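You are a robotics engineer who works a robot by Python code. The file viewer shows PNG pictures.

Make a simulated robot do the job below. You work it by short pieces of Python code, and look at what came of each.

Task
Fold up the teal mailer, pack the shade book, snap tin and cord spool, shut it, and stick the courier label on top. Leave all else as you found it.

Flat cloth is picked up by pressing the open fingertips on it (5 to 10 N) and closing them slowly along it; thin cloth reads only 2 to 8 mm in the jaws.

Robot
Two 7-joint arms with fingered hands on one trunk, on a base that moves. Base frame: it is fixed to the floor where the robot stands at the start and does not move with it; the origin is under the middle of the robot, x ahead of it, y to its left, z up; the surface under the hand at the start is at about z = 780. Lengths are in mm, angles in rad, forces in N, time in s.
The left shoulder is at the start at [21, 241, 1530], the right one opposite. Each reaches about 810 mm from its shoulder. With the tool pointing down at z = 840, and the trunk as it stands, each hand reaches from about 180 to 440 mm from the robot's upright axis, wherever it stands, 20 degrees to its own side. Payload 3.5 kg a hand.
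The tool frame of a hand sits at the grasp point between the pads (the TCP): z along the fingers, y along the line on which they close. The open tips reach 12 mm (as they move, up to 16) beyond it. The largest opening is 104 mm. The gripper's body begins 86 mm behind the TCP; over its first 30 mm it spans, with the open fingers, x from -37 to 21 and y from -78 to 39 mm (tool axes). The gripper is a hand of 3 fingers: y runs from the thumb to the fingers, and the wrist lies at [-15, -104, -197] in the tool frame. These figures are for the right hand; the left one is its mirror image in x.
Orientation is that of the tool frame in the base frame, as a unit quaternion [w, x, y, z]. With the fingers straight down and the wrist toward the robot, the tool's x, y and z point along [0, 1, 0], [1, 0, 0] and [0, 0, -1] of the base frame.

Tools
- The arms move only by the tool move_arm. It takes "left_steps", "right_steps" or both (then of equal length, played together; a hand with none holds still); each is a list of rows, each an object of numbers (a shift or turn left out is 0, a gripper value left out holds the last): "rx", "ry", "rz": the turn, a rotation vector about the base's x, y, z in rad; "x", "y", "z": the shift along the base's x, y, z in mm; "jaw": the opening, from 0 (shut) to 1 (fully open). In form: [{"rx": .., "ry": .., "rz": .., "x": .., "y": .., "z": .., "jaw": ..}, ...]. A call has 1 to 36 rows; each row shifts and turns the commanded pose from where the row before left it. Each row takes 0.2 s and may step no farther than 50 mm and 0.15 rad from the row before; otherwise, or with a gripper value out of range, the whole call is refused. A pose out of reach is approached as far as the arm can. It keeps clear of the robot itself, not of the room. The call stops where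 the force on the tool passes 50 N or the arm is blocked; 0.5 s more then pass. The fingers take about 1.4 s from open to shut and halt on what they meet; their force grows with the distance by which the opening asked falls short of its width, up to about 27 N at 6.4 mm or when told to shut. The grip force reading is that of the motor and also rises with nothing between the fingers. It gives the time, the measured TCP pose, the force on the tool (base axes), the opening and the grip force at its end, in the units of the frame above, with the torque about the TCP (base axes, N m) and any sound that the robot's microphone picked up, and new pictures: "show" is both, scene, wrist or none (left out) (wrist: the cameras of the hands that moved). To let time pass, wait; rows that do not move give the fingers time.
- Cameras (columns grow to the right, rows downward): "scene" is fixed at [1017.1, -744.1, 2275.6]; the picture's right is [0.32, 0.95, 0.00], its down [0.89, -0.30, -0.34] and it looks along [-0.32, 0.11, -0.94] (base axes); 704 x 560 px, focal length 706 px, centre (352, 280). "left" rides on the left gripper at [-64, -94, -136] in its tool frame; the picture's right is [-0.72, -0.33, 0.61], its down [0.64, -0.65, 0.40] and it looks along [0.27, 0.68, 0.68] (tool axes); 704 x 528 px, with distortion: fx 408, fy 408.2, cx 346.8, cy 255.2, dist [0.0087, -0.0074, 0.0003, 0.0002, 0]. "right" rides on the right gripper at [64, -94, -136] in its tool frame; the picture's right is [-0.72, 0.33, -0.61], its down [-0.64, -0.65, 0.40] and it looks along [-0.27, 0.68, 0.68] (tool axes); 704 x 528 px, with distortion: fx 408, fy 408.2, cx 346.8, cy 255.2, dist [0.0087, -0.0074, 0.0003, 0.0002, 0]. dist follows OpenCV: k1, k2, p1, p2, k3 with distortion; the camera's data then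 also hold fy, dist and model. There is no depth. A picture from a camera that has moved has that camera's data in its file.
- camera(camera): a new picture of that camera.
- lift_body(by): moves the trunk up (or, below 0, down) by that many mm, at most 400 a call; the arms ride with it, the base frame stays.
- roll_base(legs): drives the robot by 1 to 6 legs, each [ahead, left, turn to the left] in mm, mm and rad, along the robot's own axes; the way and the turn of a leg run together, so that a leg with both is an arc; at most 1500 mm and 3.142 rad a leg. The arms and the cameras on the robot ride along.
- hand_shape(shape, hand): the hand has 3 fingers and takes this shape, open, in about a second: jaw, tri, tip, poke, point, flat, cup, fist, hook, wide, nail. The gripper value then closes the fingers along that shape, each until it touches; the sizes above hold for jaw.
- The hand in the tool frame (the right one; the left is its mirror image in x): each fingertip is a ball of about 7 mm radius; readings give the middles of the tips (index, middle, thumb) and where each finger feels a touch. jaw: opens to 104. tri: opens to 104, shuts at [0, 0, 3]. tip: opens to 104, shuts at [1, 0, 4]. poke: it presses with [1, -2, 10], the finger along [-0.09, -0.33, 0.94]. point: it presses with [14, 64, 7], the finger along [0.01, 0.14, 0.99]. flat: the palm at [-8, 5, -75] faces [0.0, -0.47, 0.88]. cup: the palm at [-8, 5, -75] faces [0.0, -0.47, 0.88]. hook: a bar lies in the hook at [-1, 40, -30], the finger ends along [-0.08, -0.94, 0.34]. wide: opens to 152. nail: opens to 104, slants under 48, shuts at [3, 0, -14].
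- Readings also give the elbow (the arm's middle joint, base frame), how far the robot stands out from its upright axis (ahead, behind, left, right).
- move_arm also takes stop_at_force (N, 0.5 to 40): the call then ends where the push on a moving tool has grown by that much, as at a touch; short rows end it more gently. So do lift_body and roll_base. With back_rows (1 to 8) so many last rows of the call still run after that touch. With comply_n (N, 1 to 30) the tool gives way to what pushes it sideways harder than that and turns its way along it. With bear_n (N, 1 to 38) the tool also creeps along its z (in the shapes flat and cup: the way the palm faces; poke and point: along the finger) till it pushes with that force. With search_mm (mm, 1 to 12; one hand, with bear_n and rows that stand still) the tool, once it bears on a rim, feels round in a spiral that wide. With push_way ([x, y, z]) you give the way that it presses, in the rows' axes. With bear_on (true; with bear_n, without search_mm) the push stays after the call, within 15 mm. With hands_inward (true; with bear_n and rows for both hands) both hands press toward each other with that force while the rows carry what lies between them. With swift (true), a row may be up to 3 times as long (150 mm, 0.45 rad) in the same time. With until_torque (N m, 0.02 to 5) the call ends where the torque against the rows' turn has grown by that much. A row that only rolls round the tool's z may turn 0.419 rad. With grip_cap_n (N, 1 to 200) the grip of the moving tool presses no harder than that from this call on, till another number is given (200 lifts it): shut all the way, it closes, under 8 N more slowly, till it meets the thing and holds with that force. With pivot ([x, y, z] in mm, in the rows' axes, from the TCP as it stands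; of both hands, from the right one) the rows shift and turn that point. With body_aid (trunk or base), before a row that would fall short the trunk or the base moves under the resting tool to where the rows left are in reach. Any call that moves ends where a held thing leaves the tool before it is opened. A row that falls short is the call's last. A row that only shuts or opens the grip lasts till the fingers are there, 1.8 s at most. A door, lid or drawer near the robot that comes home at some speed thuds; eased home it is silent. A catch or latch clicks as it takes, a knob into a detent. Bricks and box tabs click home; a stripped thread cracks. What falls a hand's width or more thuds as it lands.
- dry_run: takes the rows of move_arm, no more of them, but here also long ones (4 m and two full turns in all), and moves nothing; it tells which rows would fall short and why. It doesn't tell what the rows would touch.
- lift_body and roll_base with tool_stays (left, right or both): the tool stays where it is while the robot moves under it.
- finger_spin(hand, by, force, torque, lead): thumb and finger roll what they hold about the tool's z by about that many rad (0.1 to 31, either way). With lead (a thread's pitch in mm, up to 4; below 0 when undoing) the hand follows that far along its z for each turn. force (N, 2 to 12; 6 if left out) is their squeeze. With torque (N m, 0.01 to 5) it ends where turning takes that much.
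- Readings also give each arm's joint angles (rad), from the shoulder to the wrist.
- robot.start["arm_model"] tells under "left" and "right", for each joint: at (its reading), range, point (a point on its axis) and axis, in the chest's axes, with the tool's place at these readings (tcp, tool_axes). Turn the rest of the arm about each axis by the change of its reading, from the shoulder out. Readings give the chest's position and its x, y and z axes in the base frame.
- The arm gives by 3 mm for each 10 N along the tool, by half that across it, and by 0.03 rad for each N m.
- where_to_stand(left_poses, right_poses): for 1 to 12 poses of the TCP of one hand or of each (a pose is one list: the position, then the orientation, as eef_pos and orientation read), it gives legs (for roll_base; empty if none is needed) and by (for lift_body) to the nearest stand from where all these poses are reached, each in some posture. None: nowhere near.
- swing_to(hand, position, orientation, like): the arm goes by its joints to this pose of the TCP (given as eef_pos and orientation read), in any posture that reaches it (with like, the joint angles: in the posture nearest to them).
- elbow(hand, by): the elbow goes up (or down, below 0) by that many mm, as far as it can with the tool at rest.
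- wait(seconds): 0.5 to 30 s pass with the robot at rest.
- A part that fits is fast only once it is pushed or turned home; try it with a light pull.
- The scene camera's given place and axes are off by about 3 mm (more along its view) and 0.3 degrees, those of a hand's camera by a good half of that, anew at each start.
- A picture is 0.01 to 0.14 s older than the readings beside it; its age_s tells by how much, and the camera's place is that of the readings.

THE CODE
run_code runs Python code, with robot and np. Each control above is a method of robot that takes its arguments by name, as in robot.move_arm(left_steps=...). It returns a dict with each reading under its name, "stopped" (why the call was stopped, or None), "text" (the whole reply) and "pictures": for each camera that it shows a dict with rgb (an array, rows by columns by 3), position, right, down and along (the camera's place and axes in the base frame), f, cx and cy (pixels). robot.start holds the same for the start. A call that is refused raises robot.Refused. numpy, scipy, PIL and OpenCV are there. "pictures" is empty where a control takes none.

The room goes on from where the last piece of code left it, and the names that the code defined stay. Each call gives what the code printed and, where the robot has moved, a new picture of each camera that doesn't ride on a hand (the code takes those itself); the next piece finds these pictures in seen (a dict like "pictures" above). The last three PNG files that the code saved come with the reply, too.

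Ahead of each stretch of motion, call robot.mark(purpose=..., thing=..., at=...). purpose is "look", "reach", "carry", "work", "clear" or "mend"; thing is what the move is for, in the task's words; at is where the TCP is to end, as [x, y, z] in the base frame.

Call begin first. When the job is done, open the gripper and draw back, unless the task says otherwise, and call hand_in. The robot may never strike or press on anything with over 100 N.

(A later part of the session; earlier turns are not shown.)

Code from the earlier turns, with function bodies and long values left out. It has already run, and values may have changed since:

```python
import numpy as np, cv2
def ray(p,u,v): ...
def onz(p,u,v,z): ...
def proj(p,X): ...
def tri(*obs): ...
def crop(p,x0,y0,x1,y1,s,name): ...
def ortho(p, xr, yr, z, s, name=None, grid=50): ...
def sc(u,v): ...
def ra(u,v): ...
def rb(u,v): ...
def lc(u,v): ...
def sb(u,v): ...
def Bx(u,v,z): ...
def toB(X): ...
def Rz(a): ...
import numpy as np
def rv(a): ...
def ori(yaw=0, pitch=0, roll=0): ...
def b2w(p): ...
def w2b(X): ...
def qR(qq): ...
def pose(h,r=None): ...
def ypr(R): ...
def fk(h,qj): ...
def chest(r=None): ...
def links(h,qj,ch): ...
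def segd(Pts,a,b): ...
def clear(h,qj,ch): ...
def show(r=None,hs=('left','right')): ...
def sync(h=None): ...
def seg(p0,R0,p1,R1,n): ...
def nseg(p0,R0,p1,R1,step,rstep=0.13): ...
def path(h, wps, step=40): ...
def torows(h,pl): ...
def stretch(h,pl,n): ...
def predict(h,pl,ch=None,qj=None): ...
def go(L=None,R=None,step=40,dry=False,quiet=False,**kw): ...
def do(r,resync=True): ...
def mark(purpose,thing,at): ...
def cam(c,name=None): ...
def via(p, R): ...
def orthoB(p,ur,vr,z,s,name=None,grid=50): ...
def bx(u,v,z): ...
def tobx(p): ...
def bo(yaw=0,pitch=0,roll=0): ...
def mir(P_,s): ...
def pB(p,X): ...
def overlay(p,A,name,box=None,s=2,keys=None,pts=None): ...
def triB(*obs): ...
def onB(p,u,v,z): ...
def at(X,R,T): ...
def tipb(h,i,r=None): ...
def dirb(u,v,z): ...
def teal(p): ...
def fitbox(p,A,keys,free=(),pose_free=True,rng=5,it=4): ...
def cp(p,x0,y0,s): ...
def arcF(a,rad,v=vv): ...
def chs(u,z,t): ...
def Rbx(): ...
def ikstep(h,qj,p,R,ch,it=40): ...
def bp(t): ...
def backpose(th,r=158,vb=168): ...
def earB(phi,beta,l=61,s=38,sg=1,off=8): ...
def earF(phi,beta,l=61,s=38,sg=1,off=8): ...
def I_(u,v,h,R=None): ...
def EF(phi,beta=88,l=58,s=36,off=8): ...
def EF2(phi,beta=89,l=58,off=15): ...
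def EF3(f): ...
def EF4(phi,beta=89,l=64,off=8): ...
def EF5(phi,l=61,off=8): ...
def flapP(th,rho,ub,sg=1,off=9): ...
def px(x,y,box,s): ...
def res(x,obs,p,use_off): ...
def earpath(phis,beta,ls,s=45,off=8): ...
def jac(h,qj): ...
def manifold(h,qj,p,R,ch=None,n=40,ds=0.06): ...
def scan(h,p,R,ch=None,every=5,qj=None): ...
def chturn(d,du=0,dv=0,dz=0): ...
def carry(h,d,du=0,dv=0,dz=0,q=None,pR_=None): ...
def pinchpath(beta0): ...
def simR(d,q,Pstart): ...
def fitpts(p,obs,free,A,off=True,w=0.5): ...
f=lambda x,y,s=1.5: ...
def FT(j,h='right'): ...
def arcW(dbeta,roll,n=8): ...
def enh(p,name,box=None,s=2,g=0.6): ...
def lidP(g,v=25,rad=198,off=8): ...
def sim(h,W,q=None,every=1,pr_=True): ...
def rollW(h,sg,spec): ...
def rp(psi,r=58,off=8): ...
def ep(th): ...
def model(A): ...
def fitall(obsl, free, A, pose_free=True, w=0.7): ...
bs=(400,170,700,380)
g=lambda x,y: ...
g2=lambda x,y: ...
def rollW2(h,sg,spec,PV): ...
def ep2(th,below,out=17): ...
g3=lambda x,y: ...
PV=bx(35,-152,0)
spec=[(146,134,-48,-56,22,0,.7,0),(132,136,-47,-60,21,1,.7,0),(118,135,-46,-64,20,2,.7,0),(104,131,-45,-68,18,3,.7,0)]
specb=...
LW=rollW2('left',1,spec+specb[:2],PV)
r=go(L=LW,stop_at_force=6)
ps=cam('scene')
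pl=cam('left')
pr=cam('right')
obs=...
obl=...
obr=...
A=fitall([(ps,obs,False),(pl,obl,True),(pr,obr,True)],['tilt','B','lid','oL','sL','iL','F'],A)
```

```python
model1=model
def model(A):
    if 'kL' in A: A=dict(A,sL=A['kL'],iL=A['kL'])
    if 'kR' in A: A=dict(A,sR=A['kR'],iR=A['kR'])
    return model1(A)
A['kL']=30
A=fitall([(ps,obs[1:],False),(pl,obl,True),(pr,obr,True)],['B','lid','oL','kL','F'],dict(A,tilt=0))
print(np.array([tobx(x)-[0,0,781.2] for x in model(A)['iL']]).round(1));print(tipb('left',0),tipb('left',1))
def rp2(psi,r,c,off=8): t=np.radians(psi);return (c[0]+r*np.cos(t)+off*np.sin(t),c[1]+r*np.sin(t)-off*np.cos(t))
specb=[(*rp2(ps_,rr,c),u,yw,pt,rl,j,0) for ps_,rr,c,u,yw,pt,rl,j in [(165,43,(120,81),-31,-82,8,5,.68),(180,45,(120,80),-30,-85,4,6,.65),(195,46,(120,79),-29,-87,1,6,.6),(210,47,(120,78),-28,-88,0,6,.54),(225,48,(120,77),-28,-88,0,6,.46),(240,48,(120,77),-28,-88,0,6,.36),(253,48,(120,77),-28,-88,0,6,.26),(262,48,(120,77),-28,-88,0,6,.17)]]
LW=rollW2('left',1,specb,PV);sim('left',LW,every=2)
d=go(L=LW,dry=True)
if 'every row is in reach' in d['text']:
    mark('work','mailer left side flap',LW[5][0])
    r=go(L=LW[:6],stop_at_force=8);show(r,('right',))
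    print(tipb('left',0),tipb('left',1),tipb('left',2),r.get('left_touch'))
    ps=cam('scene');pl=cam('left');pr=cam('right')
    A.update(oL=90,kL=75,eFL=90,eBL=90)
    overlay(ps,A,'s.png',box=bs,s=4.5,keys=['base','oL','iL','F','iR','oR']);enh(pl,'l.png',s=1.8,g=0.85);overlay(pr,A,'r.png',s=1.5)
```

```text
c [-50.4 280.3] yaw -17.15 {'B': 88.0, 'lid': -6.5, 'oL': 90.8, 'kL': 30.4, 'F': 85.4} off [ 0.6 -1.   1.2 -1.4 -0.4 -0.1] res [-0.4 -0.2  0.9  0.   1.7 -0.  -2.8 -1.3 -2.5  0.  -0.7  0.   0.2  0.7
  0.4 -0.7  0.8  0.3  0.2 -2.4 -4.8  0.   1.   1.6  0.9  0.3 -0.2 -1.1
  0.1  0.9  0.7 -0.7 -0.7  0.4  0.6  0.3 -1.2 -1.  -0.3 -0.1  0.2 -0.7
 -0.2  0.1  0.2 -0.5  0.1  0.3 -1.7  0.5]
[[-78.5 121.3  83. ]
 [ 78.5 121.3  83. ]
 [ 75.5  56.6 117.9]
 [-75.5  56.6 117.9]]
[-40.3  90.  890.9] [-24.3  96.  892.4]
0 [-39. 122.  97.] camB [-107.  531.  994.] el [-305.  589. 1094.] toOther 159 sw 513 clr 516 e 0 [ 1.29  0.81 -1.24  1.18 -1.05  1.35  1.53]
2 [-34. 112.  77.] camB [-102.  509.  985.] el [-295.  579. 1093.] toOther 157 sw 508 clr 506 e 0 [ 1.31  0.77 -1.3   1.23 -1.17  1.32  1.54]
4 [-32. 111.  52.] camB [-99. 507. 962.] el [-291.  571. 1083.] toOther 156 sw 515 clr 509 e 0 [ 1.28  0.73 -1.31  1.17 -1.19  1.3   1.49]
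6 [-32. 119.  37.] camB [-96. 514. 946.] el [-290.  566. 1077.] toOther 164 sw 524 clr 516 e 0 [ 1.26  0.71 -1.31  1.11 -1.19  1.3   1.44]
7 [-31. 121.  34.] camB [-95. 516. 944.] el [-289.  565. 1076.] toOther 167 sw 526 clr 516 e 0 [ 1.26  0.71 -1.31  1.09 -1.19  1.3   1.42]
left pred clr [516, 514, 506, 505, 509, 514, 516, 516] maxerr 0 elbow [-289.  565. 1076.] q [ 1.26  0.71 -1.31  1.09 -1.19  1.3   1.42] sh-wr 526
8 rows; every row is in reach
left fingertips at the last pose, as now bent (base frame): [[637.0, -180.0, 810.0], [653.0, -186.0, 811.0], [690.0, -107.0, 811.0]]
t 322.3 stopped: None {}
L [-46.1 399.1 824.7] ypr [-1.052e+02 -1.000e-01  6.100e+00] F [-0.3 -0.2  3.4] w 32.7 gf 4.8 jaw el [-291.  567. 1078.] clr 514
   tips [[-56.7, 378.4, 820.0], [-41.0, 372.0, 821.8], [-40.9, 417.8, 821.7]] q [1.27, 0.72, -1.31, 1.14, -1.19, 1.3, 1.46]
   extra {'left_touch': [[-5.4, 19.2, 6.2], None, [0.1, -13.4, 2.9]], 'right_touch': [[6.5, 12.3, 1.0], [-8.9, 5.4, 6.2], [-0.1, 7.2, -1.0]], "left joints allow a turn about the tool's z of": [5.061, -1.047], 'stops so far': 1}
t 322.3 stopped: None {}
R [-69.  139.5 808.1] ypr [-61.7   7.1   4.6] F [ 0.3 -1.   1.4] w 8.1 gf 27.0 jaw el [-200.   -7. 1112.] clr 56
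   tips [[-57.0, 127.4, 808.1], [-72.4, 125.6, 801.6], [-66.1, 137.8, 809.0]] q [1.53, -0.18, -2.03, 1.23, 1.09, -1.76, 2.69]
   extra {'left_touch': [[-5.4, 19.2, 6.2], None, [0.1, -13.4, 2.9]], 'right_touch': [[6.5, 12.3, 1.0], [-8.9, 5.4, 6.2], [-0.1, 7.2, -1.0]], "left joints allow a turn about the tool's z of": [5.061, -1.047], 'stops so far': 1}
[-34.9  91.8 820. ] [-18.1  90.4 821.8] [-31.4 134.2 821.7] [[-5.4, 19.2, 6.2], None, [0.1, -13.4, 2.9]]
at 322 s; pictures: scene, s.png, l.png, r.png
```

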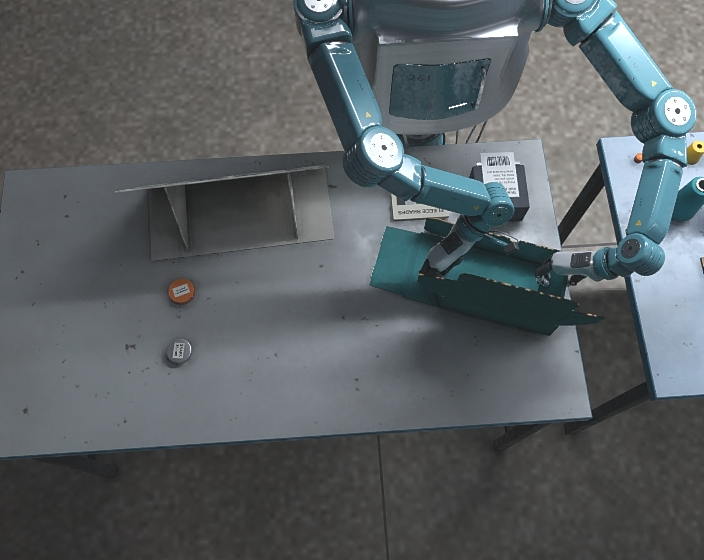

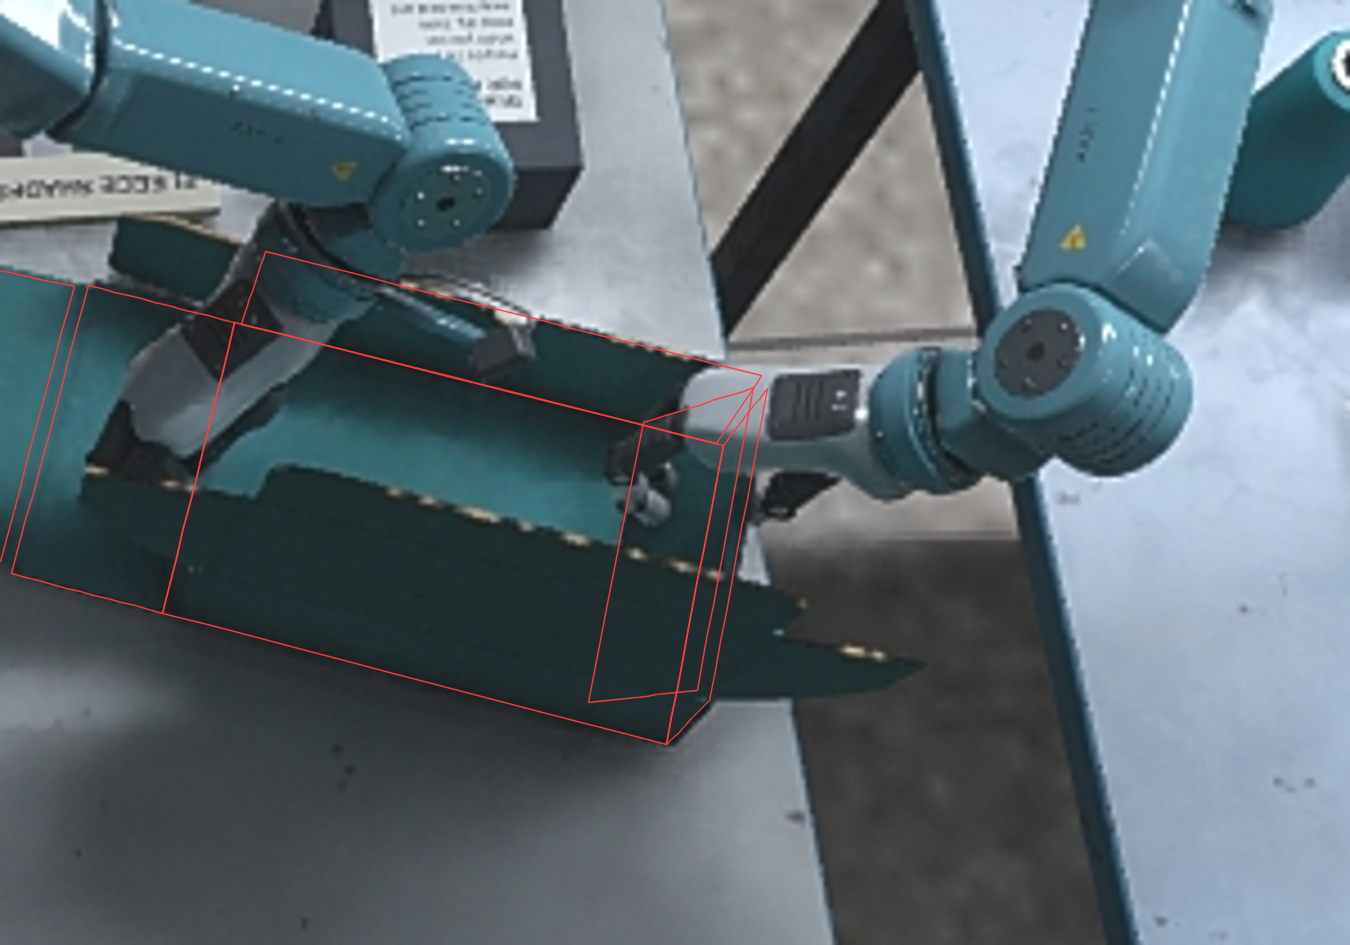

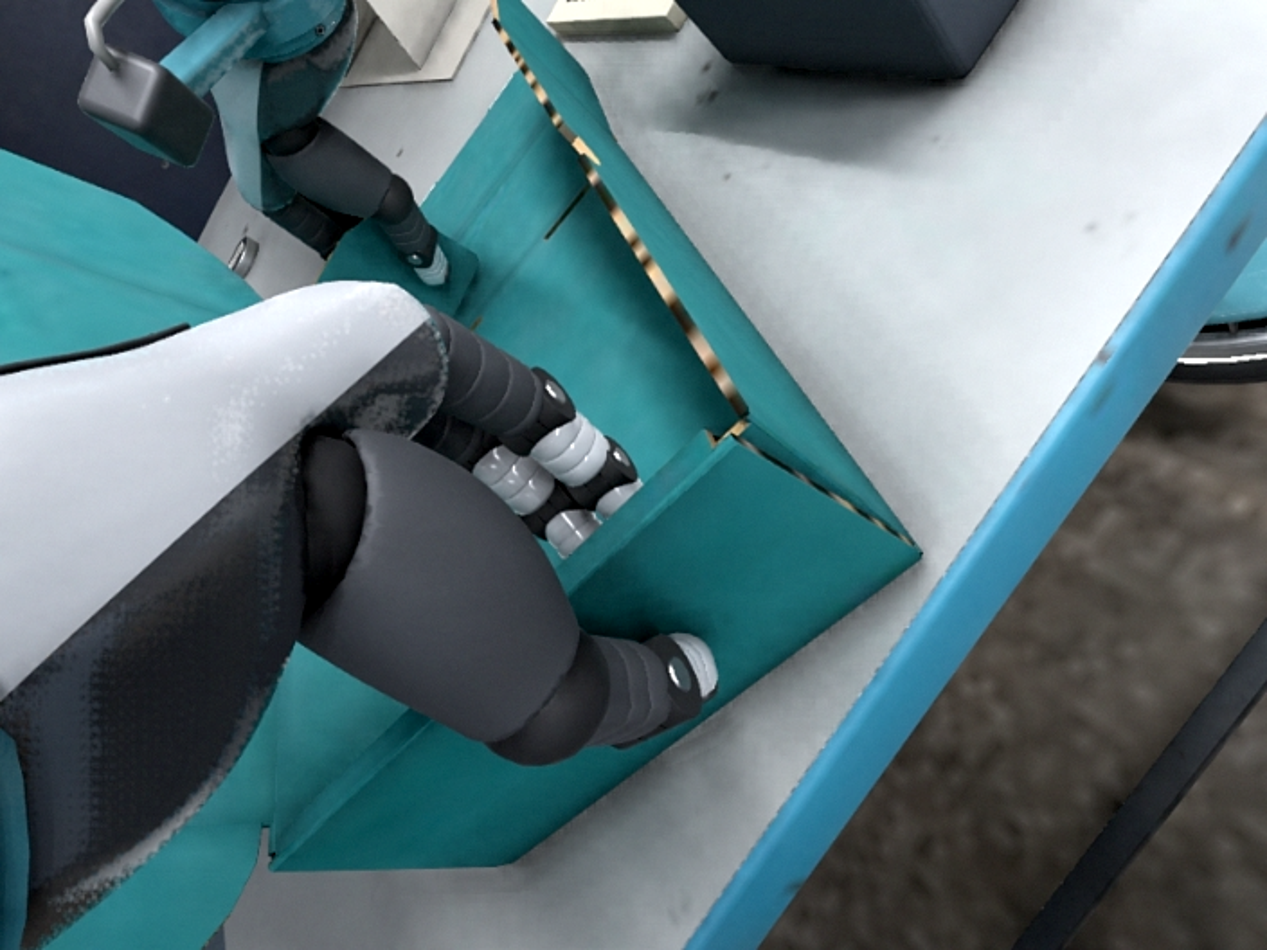

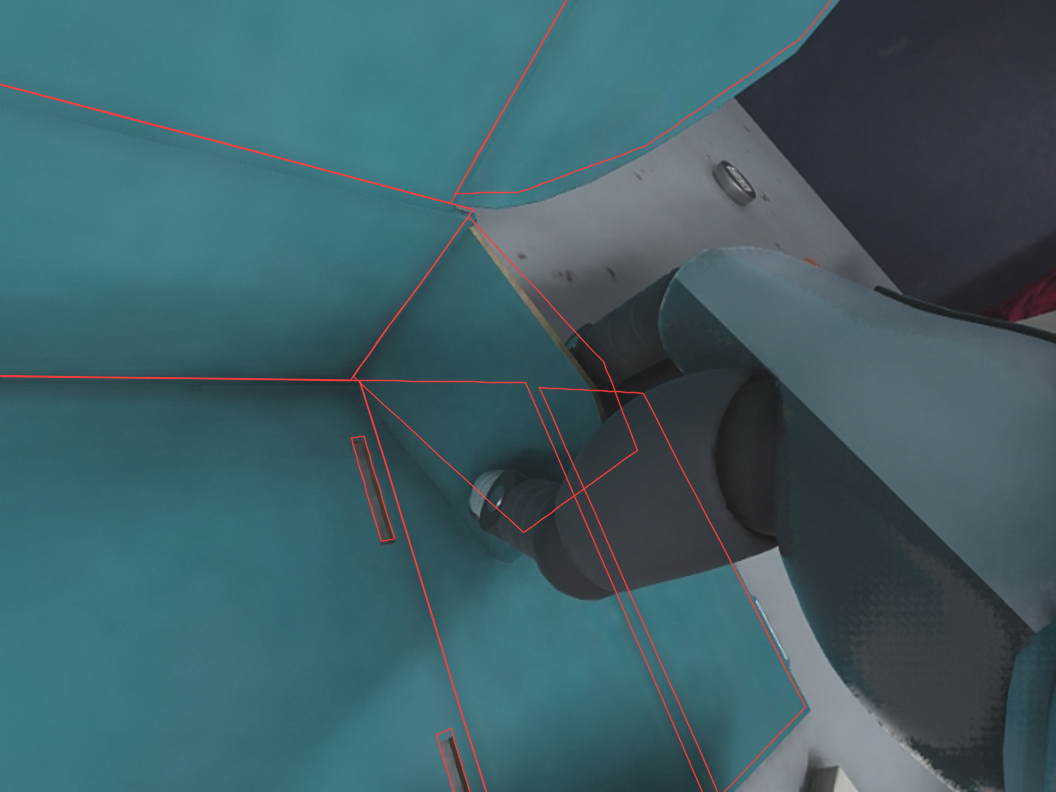

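```python
Rf=LW[-1][1];pf=bx(-31,123,781.2+34)
mark('work','mailer left side wall',pf)
r=go(L=[LW[6],LW[7],(pf,Rf,0.08),(None,None,0.0),(None,None,0.0),(None,None,0.0)],grip_cap_n=200);show(r,('right',))
print(r['text'][-700:])
print(tipb('left',0),tipb('left',1),tipb('left',2),r.get('left_touch'))
ps=cam('scene');pl=cam('left');pr=cam('right')
A.update(oL=90,kL=90)
overlay(ps,A,'s.png',box=bs,s=4.5,keys=['base','oL','iL','F','iR','oR']);enh(pl,'l.png',s=1.8,g=0.85)
```

```text
t 324.2 stopped: None {}
L [-42.8 405.2 819.8] ypr [-105.1    0.3    6.2] F [-0.5  0.5  9.5] w 23.8 gf 22.8 jaw el [-288.  565. 1078.] clr 514
   tips [[-51.8, 389.1, 816.2], [-36.5, 383.7, 818.3], [-38.2, 419.1, 818.5]] q [1.26, 0.71, -1.3, 1.09, -1.19, 1.31, 1.42]
   extra {'left_mean force': [-0.87, -0.51, 9.57], 'left_touch': [[-5.3, 13.5, 4.6], [11.0, 14.1, 4.2], [-0.3, -10.1, 2.7]], 'right_mean force': [0.0, -0.23, 1.08], 'right_touch': [[5.4, 12.7, 0.7], [-9.1, 5.5, 7.0], [0.2, 6.6, -1.3]], "left joints allow a turn about the tool's z of": [5.061, -1.047], 'stops so far': 1}
t 324.2 stopped: None {}
R [-69.9 140.7 808.4] ypr [-61.6   7.1   4.7] F [-0.3 -1.   1.1] w 8.1 gf 27.5 jaw el [-200.   -7. 1112.] clr 55
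   tips [[-57.9, 128.7, 808.4], [-73.3, 126.9, 801.9], [-67.0, 139.1, 809.3]] q [1.53, -0.18, -2.03, 1.23, 1.09, -1.76, 2.69]
   extra {'left_mean force': [-0.87, -0.51, 9.57], 'left_touch': [[-5.3, 13.5, 4.6], [11.0, 14.1, 4.2], [-0.3, -10.1, 2.7]], 'right_mean force': [0.0, -0.23, 1.08], 'right_touch': [[5.4, 12.7, 0.7], [-9.1, 5.5, 7.0], [0.2, 6.6, -1.3]], "left joints allow a turn about the tool's z of": [5.061, -1.047], 'stops so far': 1}
 -0.23, 1.08]
right_moment: [-0.11, 0.03, 0.03]
right_width: 8.1
right_finger_force: 27.5
right_shape: jaw
right_fingertips: [[4.8, 16.1, 2.4], [-10.1, 9.8, 7.0], [1.8, 2.9, -0.4]]
right_touch: [[5.4, 12.7, 0.7], [-9.1, 5.5, 7.0], [0.2, 6.6, -1.3]]
right_joint angles: [1.532, -0.18, -2.026, 1.23, 1.093, -1.763, 2.686]
right_elbow: [395.2, -492.2, 1112.1]
left joints allow a turn about the tool's z of: [5.061, -1.047]
trunk travel left (down, up): [-276.0, 478.0]
robot x, y, heading: [86.4, -249.6, -0.247]
stands out: [605.0, 240.0, 483.0, 302.0]
chest position: [140.8, -263.9, 1181.3]
chest axes: [[0.9591, -0.242, -0.1468], [0.2447, 0.9696, 0.0003], [0.1423, -0.0362, 0.9892]]
stops so far: 1
[-33.4 103.5 816.2] [-17.2 102.9 818.3] [-29.2 136.2 818.5] [[-5.3, 13.5, 4.6], [11.0, 14.1, 4.2], [-0.3, -10.1, 2.7]]
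at 324 s; pictures: scene, s.png, l.png
```

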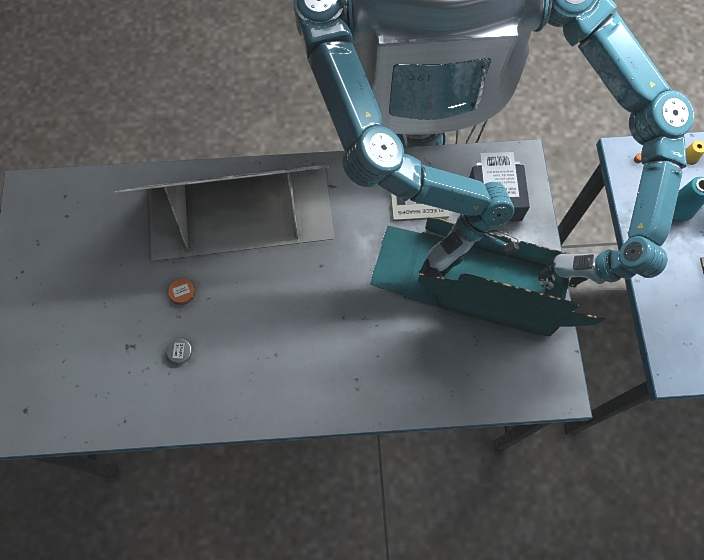

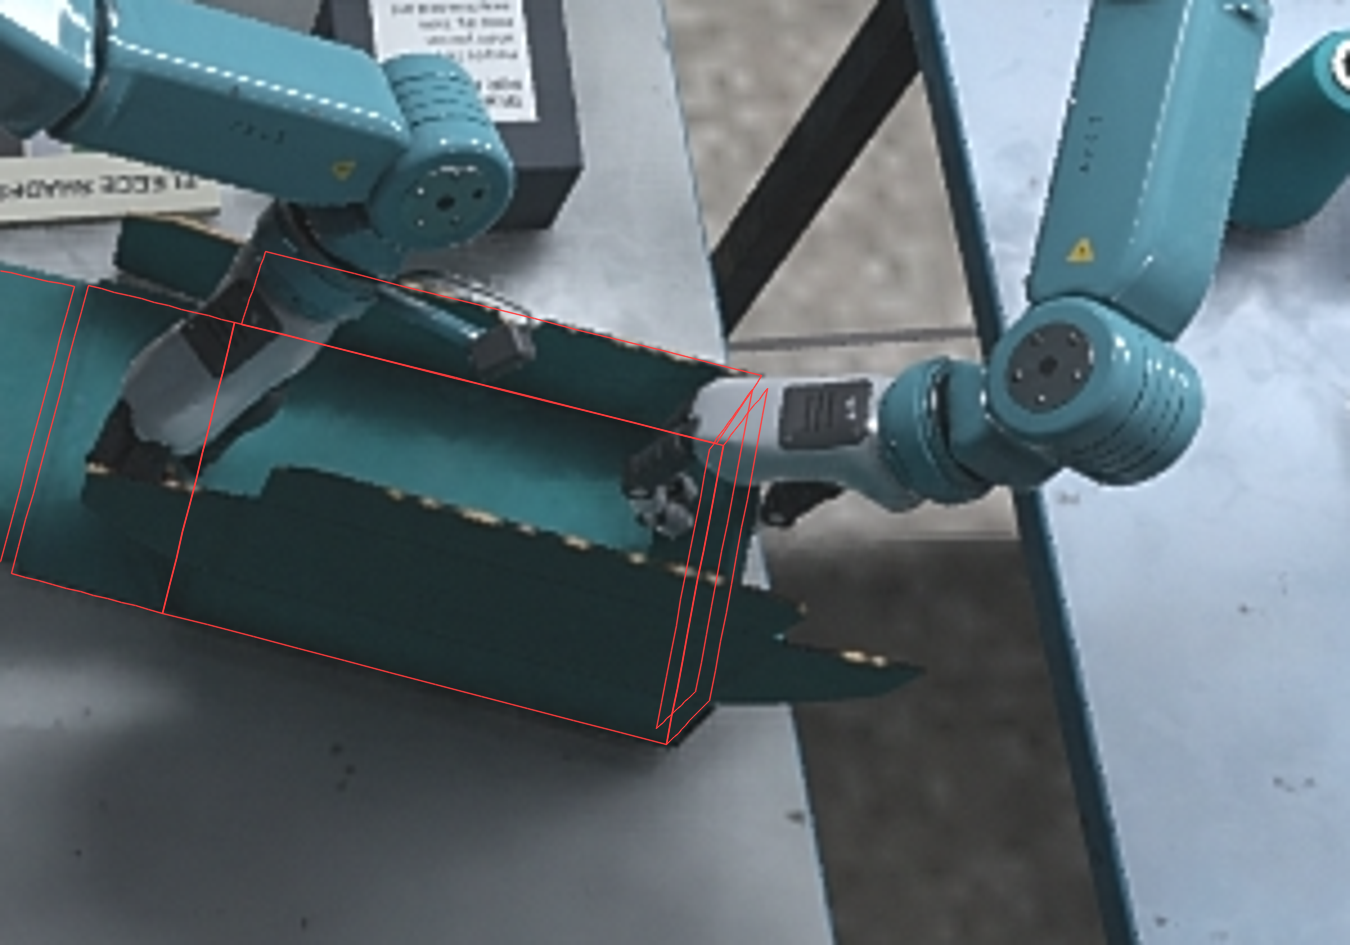

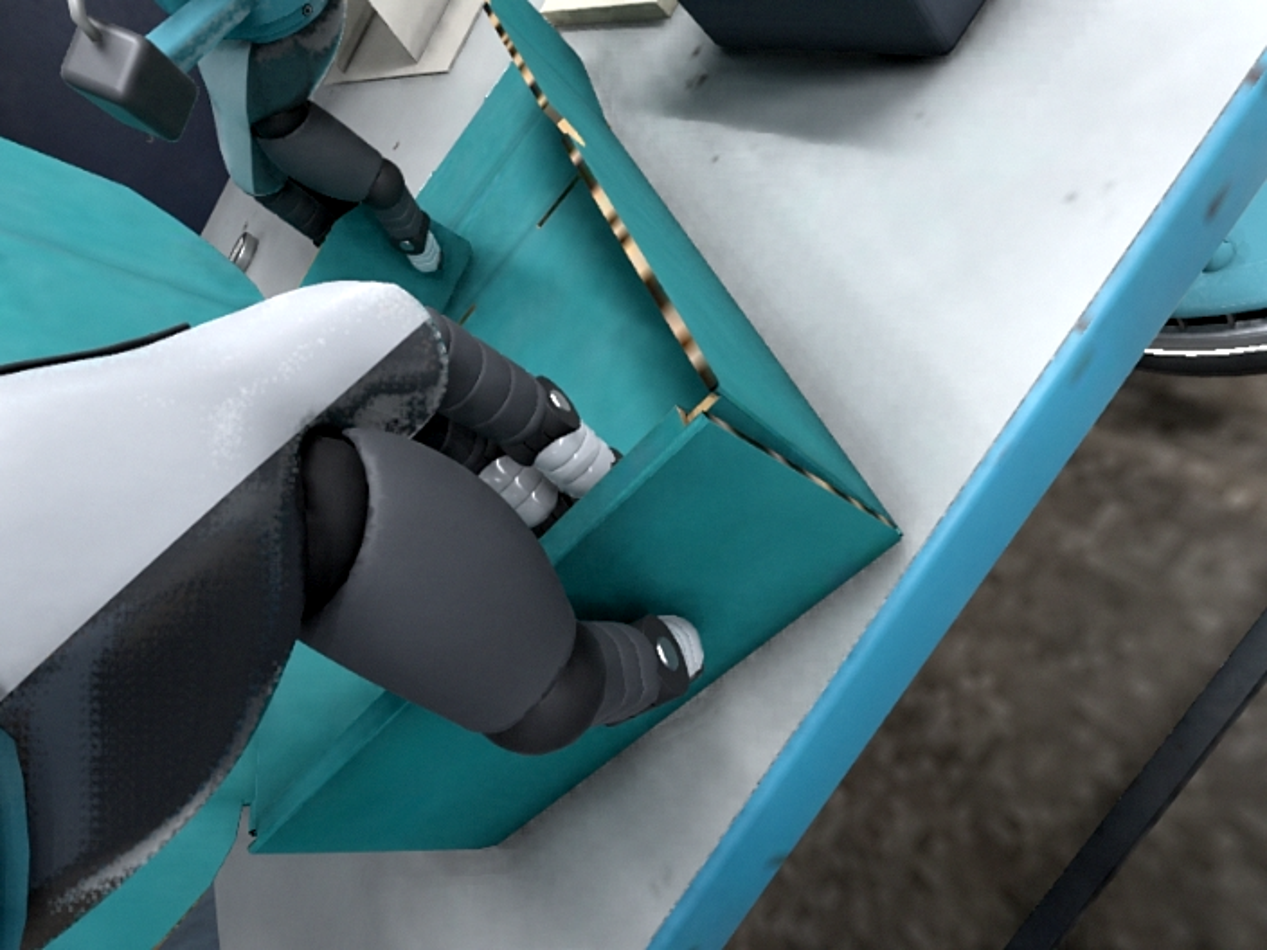

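```python
print([k for k in r if k not in robot.start])
Rf2=bo(-88,7,6)
mark('work','mailer left side wall',pf+[0,0,3])
r=go(L=[(pf+dirb(0,-1,2),bo(-88,3.5,6),0.0),(pf+dirb(0,-1,4),Rf2,0.0),(None,None,0.0),(None,None,0.0),(None,None,0.0)])
print([l for l in r['text'].split('\n') if 'sound' in l or 'click' in l or 'hear' in l])
print(tipb('left',0),tipb('left',1),tipb('left',2),r.get('left_touch'),r['left_moment'])
ps=cam('scene');pl=cam('left')
enh(ps,'s.png',box=(500,220,620,350),s=8,g=0.6);enh(pl,'l.png',box=(100,150,560,500),s=2.8,g=0.85)
```

```text
['left_mean force', 'left_touch', 'right_mean force', 'right_touch', "left joints allow a turn about the tool's z of", 'stops so far']
t 325.9 stopped: None {}
L [-43.6 407.4 818.2] ypr [-105.2    6.6    5.7] F [-0.5  3.1  0.2] w 15.6 gf 27.2 jaw el [-284.  557. 1069.] clr 515
   tips [[-51.2, 398.1, 817.1], [-36.7, 392.2, 819.7], [-40.9, 413.9, 817.5]] q [1.24, 0.67, -1.26, 0.95, -1.09, 1.39, 1.3]
   extra {'left_mean force': [1.2, 2.22, 1.0], 'left_touch': [[-4.4, 7.1, 2.1], [10.5, 6.9, 0.3], [0.3, -2.2, 0.5]], 'right_mean force': [-0.51, -1.4, 1.36], 'right_touch': [[5.9, 12.6, 1.0], [-9.3, 6.0, 4.8], [0.2, 6.6, -1.2]], "left joints allow a turn about the tool's z of": [5.236, -1.047], 'stops so far': 1}
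[]
[-35.5 112.3 817.1] [-19.9 110.9 819.7] [-30.3 130.5 817.5] [[-4.4, 7.1, 2.1], [10.5, 6.9, 0.3], [0.3, -2.2, 0.5]] [0.01, -0.01, 0.01]
at 326 s; pictures: scene, s.png, l.png
```

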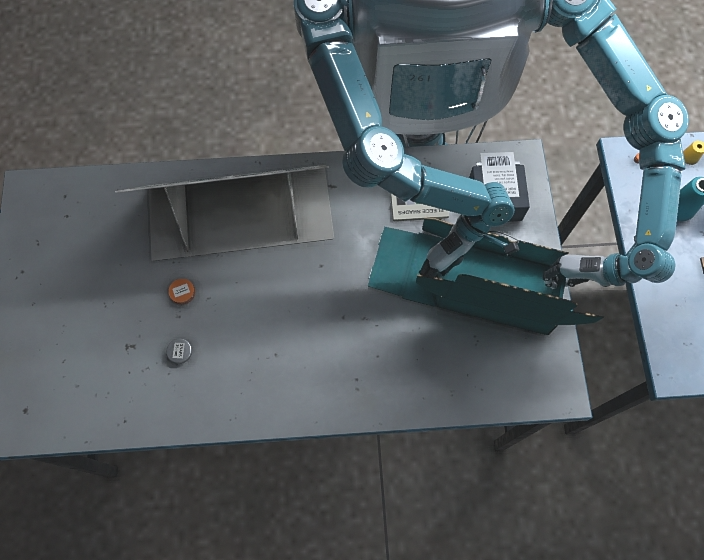

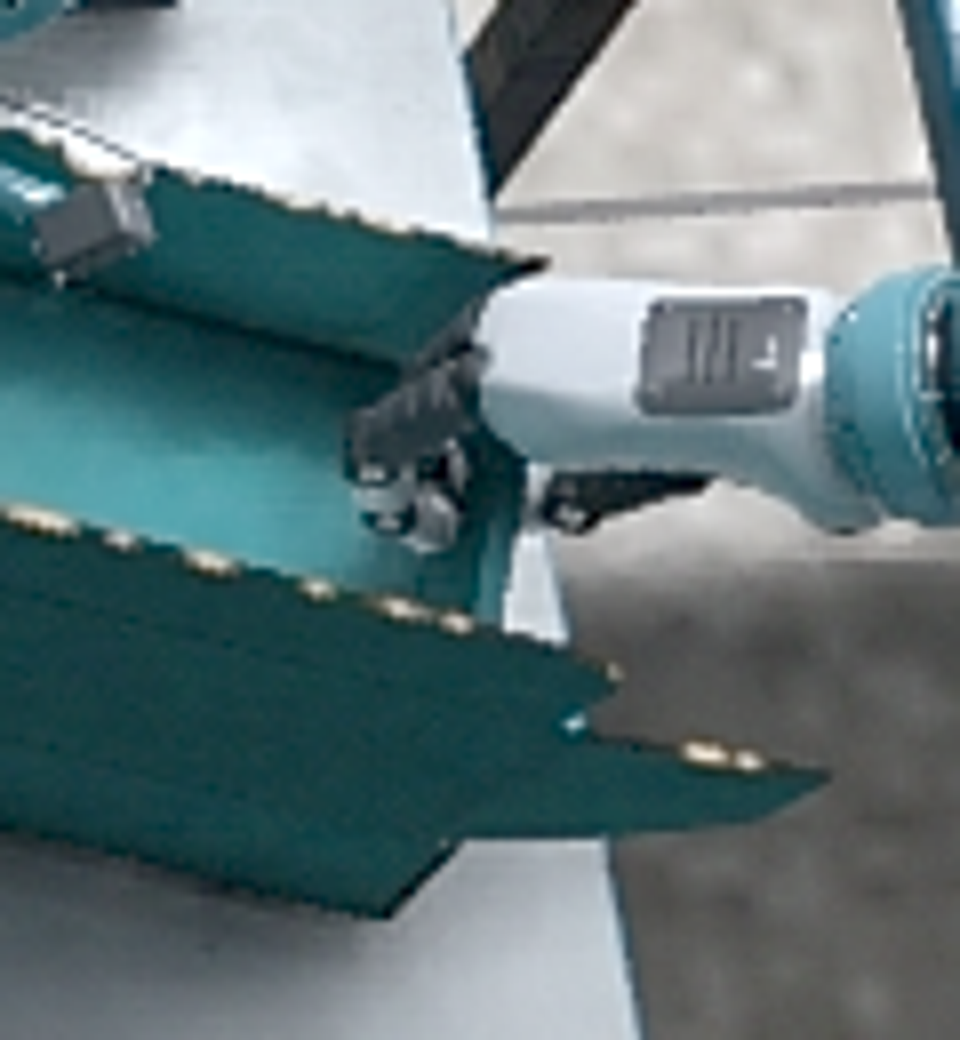

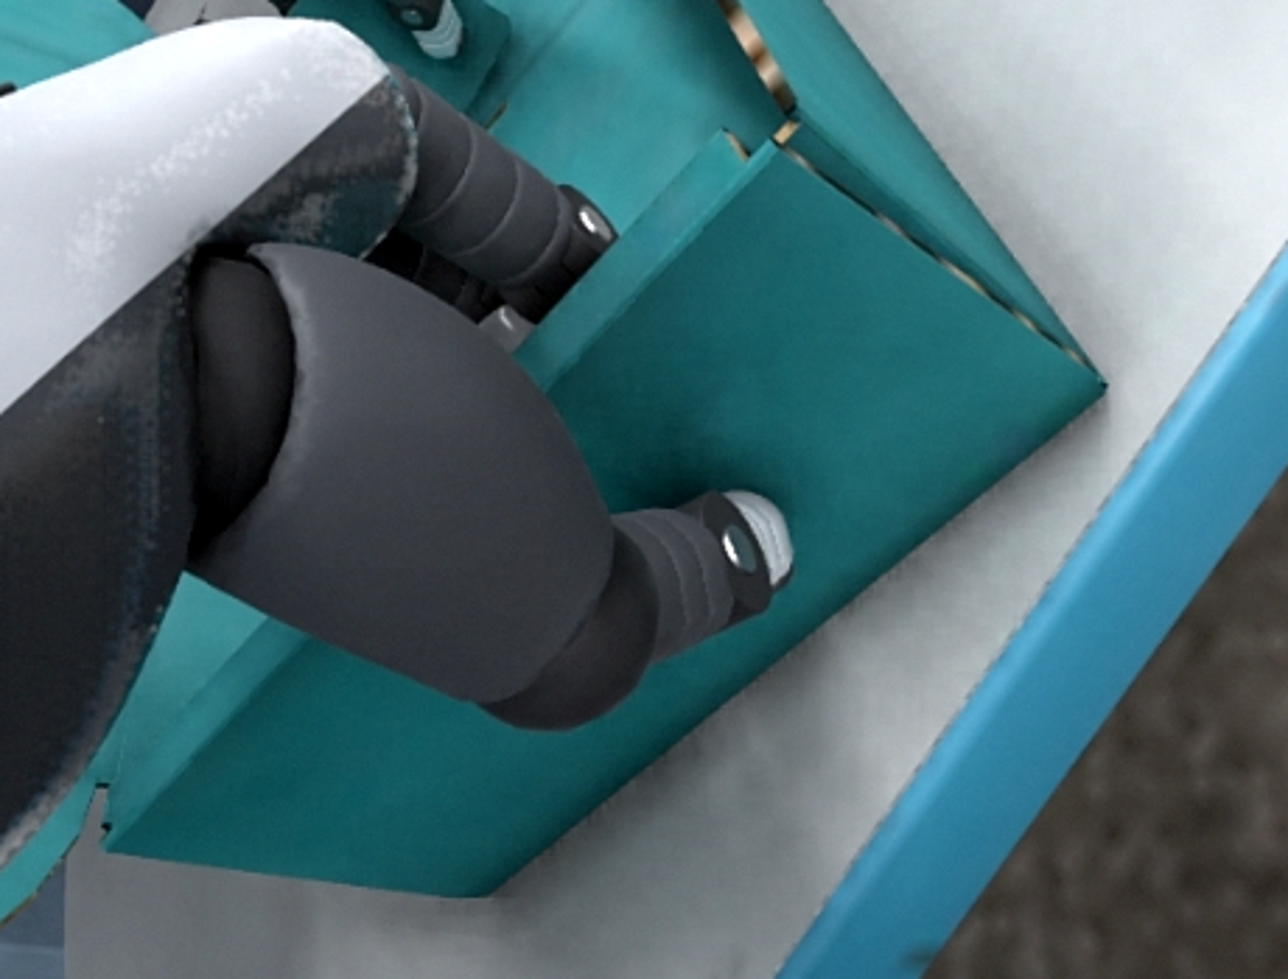

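```python
mark('work','mailer left side wall',pf-[0,0,3])
r=go(L=[(pf+dirb(0,-1.5,2),bo(-88,3,6),0.0),(pf+dirb(0,-1.5,0),bo(-88,-1,6),0.0),(pf+dirb(0,-1.5,-2),bo(-88,-5,6),0.0),(None,None,0.0),(None,None,0.0)])
print([l for l in r['text'].split('\n') if 'sound' in l or 'click' in l or 'hear' in l])
print(tipb('left',0),tipb('left',1),tipb('left',2),r.get('left_touch'),r['left_moment'])
ps=cam('scene');pl=cam('left')
enh(ps,'s.png',box=(500,220,620,350),s=8,g=0.6);enh(pl,'l.png',box=(100,150,560,500),s=2.8,g=0.85)
```

```text
t 327.1 stopped: None {}
L [-43.5 405.7 818.8] ypr [-105.2   -4.8    6.1] F [-2.6  2.7 12.2] w 12.2 gf 26.9 jaw el [-289.  570. 1084.] clr 513
   tips [[-51.5, 399.0, 815.3], [-35.5, 392.2, 817.7], [-42.2, 415.3, 818.6]] q [1.28, 0.73, -1.34, 1.18, -1.27, 1.26, 1.52]
   extra {'left_mean force': [-2.68, 2.88, 11.74], 'left_touch': [[-7.0, 6.2, 3.5], [11.2, 6.1, 1.9], [-1.1, -4.8, 0.6]], 'right_mean force': [1.09, -2.05, 0.63], 'right_touch': [[5.1, 12.6, 1.1], [-9.2, 6.2, 6.1], [-0.2, 6.7, -0.4]], "left joints allow a turn about the tool's z of": [2.443, -1.047], 'stops so far': 1}
[]
[-36.  113.1 815.3] [-18.7 111.3 817.7] [-32.  131.4 818.6] [[-7.0, 6.2, 3.5], [11.2, 6.1, 1.9], [-1.1, -4.8, 0.6]] [-0.05, 0.02, 0.03]
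at 327 s; pictures: scene, s.png, l.png
```

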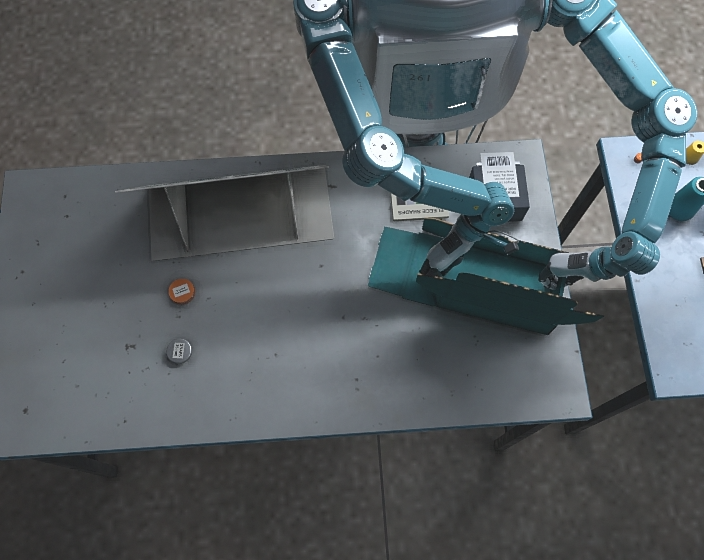

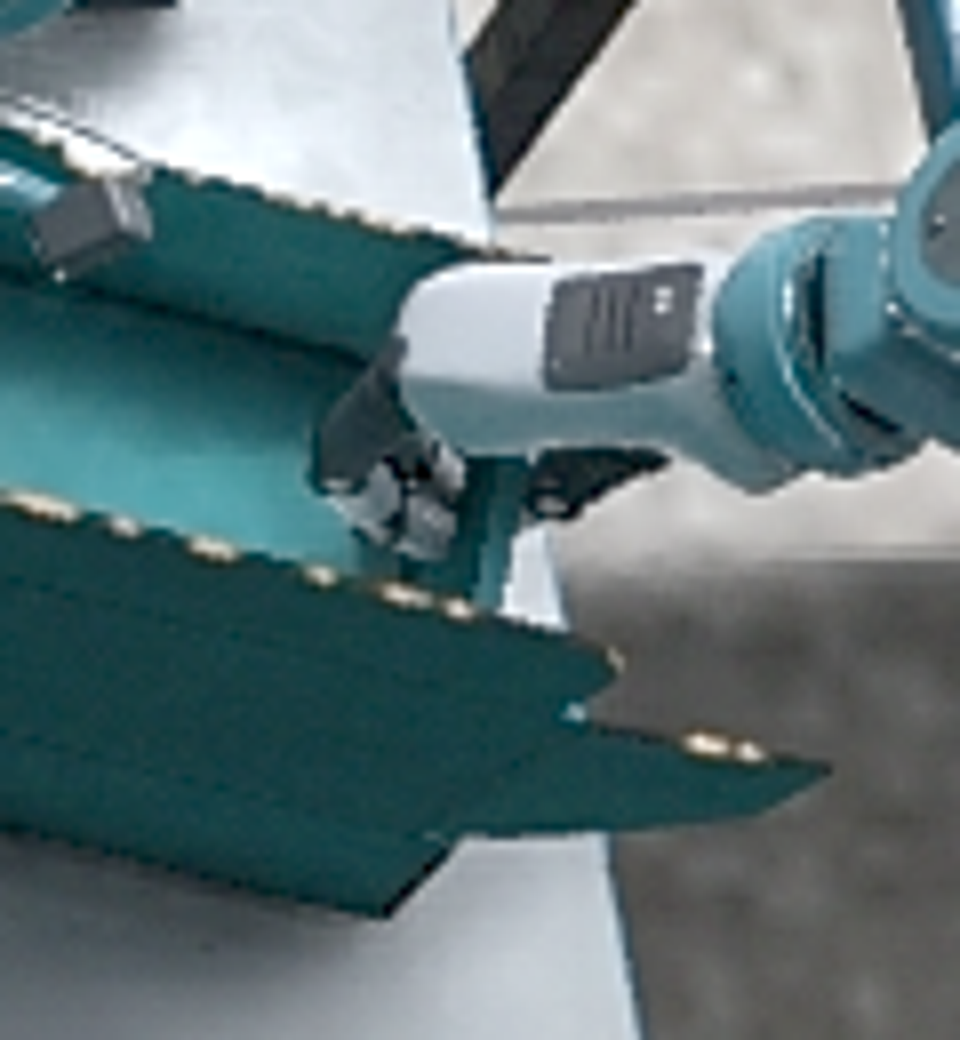

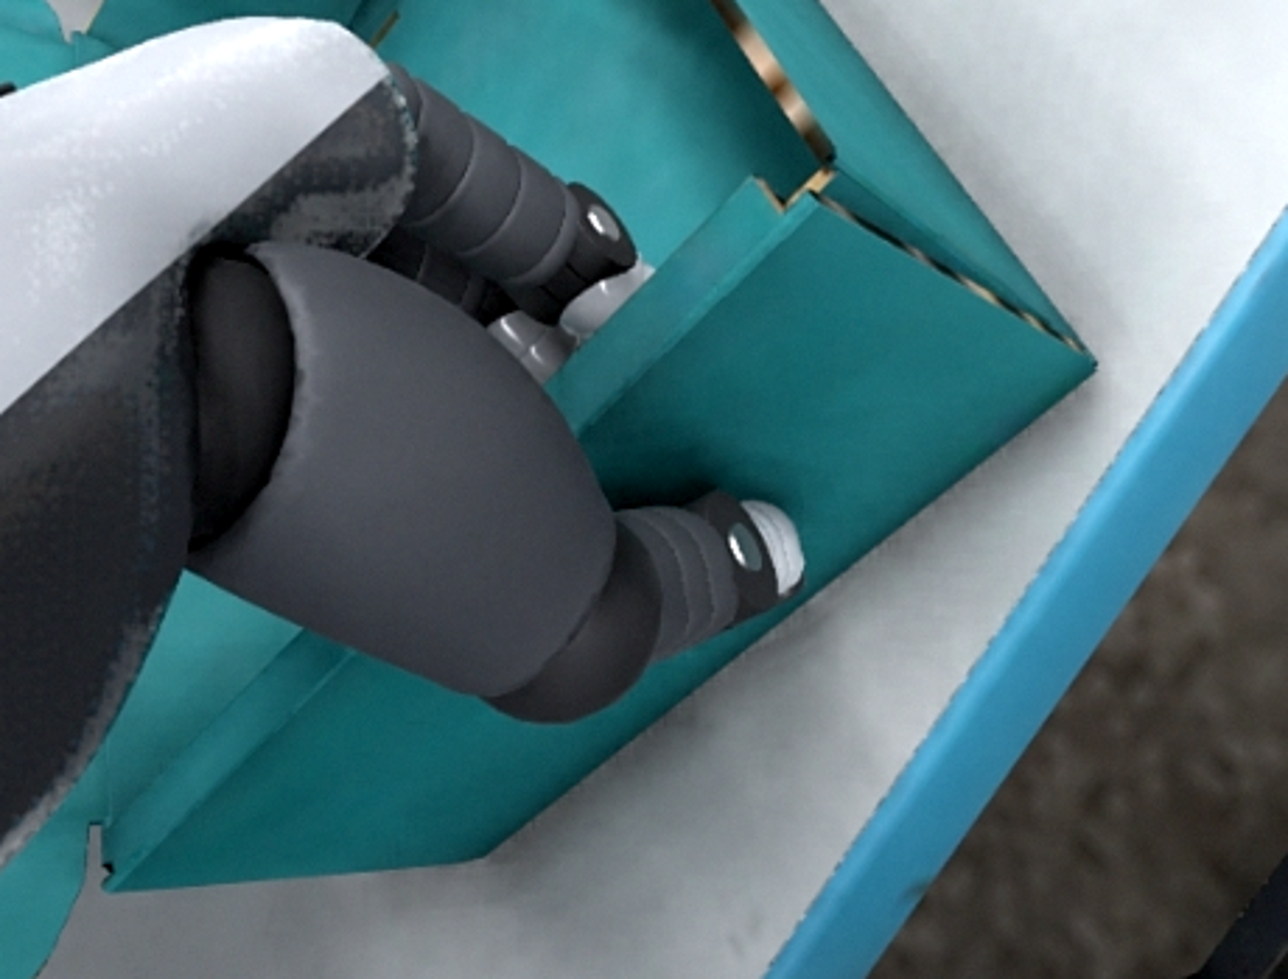

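```python
print(r['text'][:200]); print([k for k in r if k not in robot.start], r.get('sound'))
def ray(p,uv):
    a=w2b(onz(p,uv[0],uv[1],700.));c=w2b(p['position']);return tobx(c),tobx(a)-tobx(c)
def onplane(p,uv,ax,val):
    c,d=ray(p,uv);X=c+d*(val-c[ax])/d[ax];return (X-[0,0,781.2]).round(1)
g4=lambda x,y:px(x,y,(100,150),2.8)
print('bottom front corner',onplane(pl,g4(1096,368),2,780.2))
print('bottom back corner',onplane(pl,g4(484,858),2,780.2))
u0=onplane(pl,g4(1096,368),2,780.2)[0]
for n,xy,du in [('outer top',(812,192),0),('strip outer',(783,210),2.5),('strip inner',(755,178),2.5),('F top',(833,160),-6)]: print(n,onplane(pl,g4(*xy),0,u0+du))
enh(pl,'l.png',box=(340,180,420,250),s=14,g=0.85)
enh(pl,'l2.png',box=(110,410,190,490),s=12,g=0.85)
```

```text
clock: 327.1
left_eef_pos: [666.8, -144.5, 818.8]
left_orientation: [-0.025, 0.959, -0.276, 0.063]
left_ft_force: [-1.7, 3.3, 12.2]
left_mean force: [-2.68, 2.88, 11.74]
left_moment: [-0.05, 0.02, 0.0
['left_mean force', 'left_touch', 'right_mean force', 'right_touch', "left joints allow a turn about the tool's z of", 'stops so far'] None
Traceback (most recent call last):
  File "code128", line 8, in <module>
    print('bottom front corner',onplane(pl,g4(1096,368),2,780.2))
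                                ~~~~~~~^^^^^^^^^^^^^^^^^^^^^^^^^
  File "code128", line 6, in onplane
    c,d=ray(p,uv);X=c+d*(val-c[ax])/d[ax];return (X-[0,0,781.2]).round(1)
        ~~~^^^^^^
  File "code128", line 4, in ray
    a=w2b(onz(p,uv[0],uv[1],700.));c=w2b(p['position']);return tobx(c),tobx(a)-tobx(c)
          ~~~^^^^^^^^^^^^^^^^^^^^
  File "code2", line 11, in onz
    o,d=ray(p,u,v); return o+d*(z-o[2])/d[2]
        ~~~^^^^^^^
TypeError: ray() takes 2 positional arguments but 3 were given
at 327 s; pictures: none, as the robot has not moved
```

```python
def ray(p,u,v):
    if p.get('dist') is not None:
        K=np.array([[p['f'],0,p['cx']],[0,p.get('fy',p['f']),p['cy']],[0,0,1.]])
        x,y=cv2.undistortPoints(np.array([[[u,v]]],float),K,np.array(p['dist'],float))[0,0]
    else: x,y=(u-p['cx'])/p['f'],(v-p['cy'])/p['f']
    d=np.array(p['along'])+x*np.array(p['right'])+y*np.array(p['down']);return np.array(p['position'],float),d/np.linalg.norm(d)
X=bx(-50,60,800)
for p in (pl,ps): uv=pB(p,X)[0];print((onB(p,uv[0],uv[1],800)-X).round(2))
def onplane(p,uv,ax,val):
    c=tobx(w2b(p['position']));d=tobx(onB(p,uv[0],uv[1],700.))-c;X=c+d*(val-c[ax])/d[ax];return (X-[0,0,781.2]).round(1)
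print('bottom front corner',onplane(pl,g4(1096,368),2,780.2))
print('bottom back corner',onplane(pl,g4(484,858),2,780.2))
u0=onplane(pl,g4(1096,368),2,780.2)[0]
for n,xy,du in [('outer top',(812,192),0),('strip outer',(783,210),2.5),('strip inner',(755,178),2.5),('F top',(833,160),-6)]: print(n,onplane(pl,g4(*xy),0,u0+du))
enh(pl,'l.png',box=(340,180,420,250),s=14,g=0.85)
enh(pl,'l2.png',box=(110,410,190,490),s=12,g=0.85)
```

```text
[-0.   -0.01 -0.  ]
[ 0.02  0.01 -0.  ]
bottom front corner [-80.2 120.7  -1. ]
bottom back corner [ 83.6 121.7  -1. ]
outer top [-80.2 116.8  73.8]
strip outer [-77.7 119.7  78.5]
strip inner [-77.7 115.4  80.9]
F top [-86.2 121.2  80.3]
at 327 s; pictures: l.png, l2.png
```

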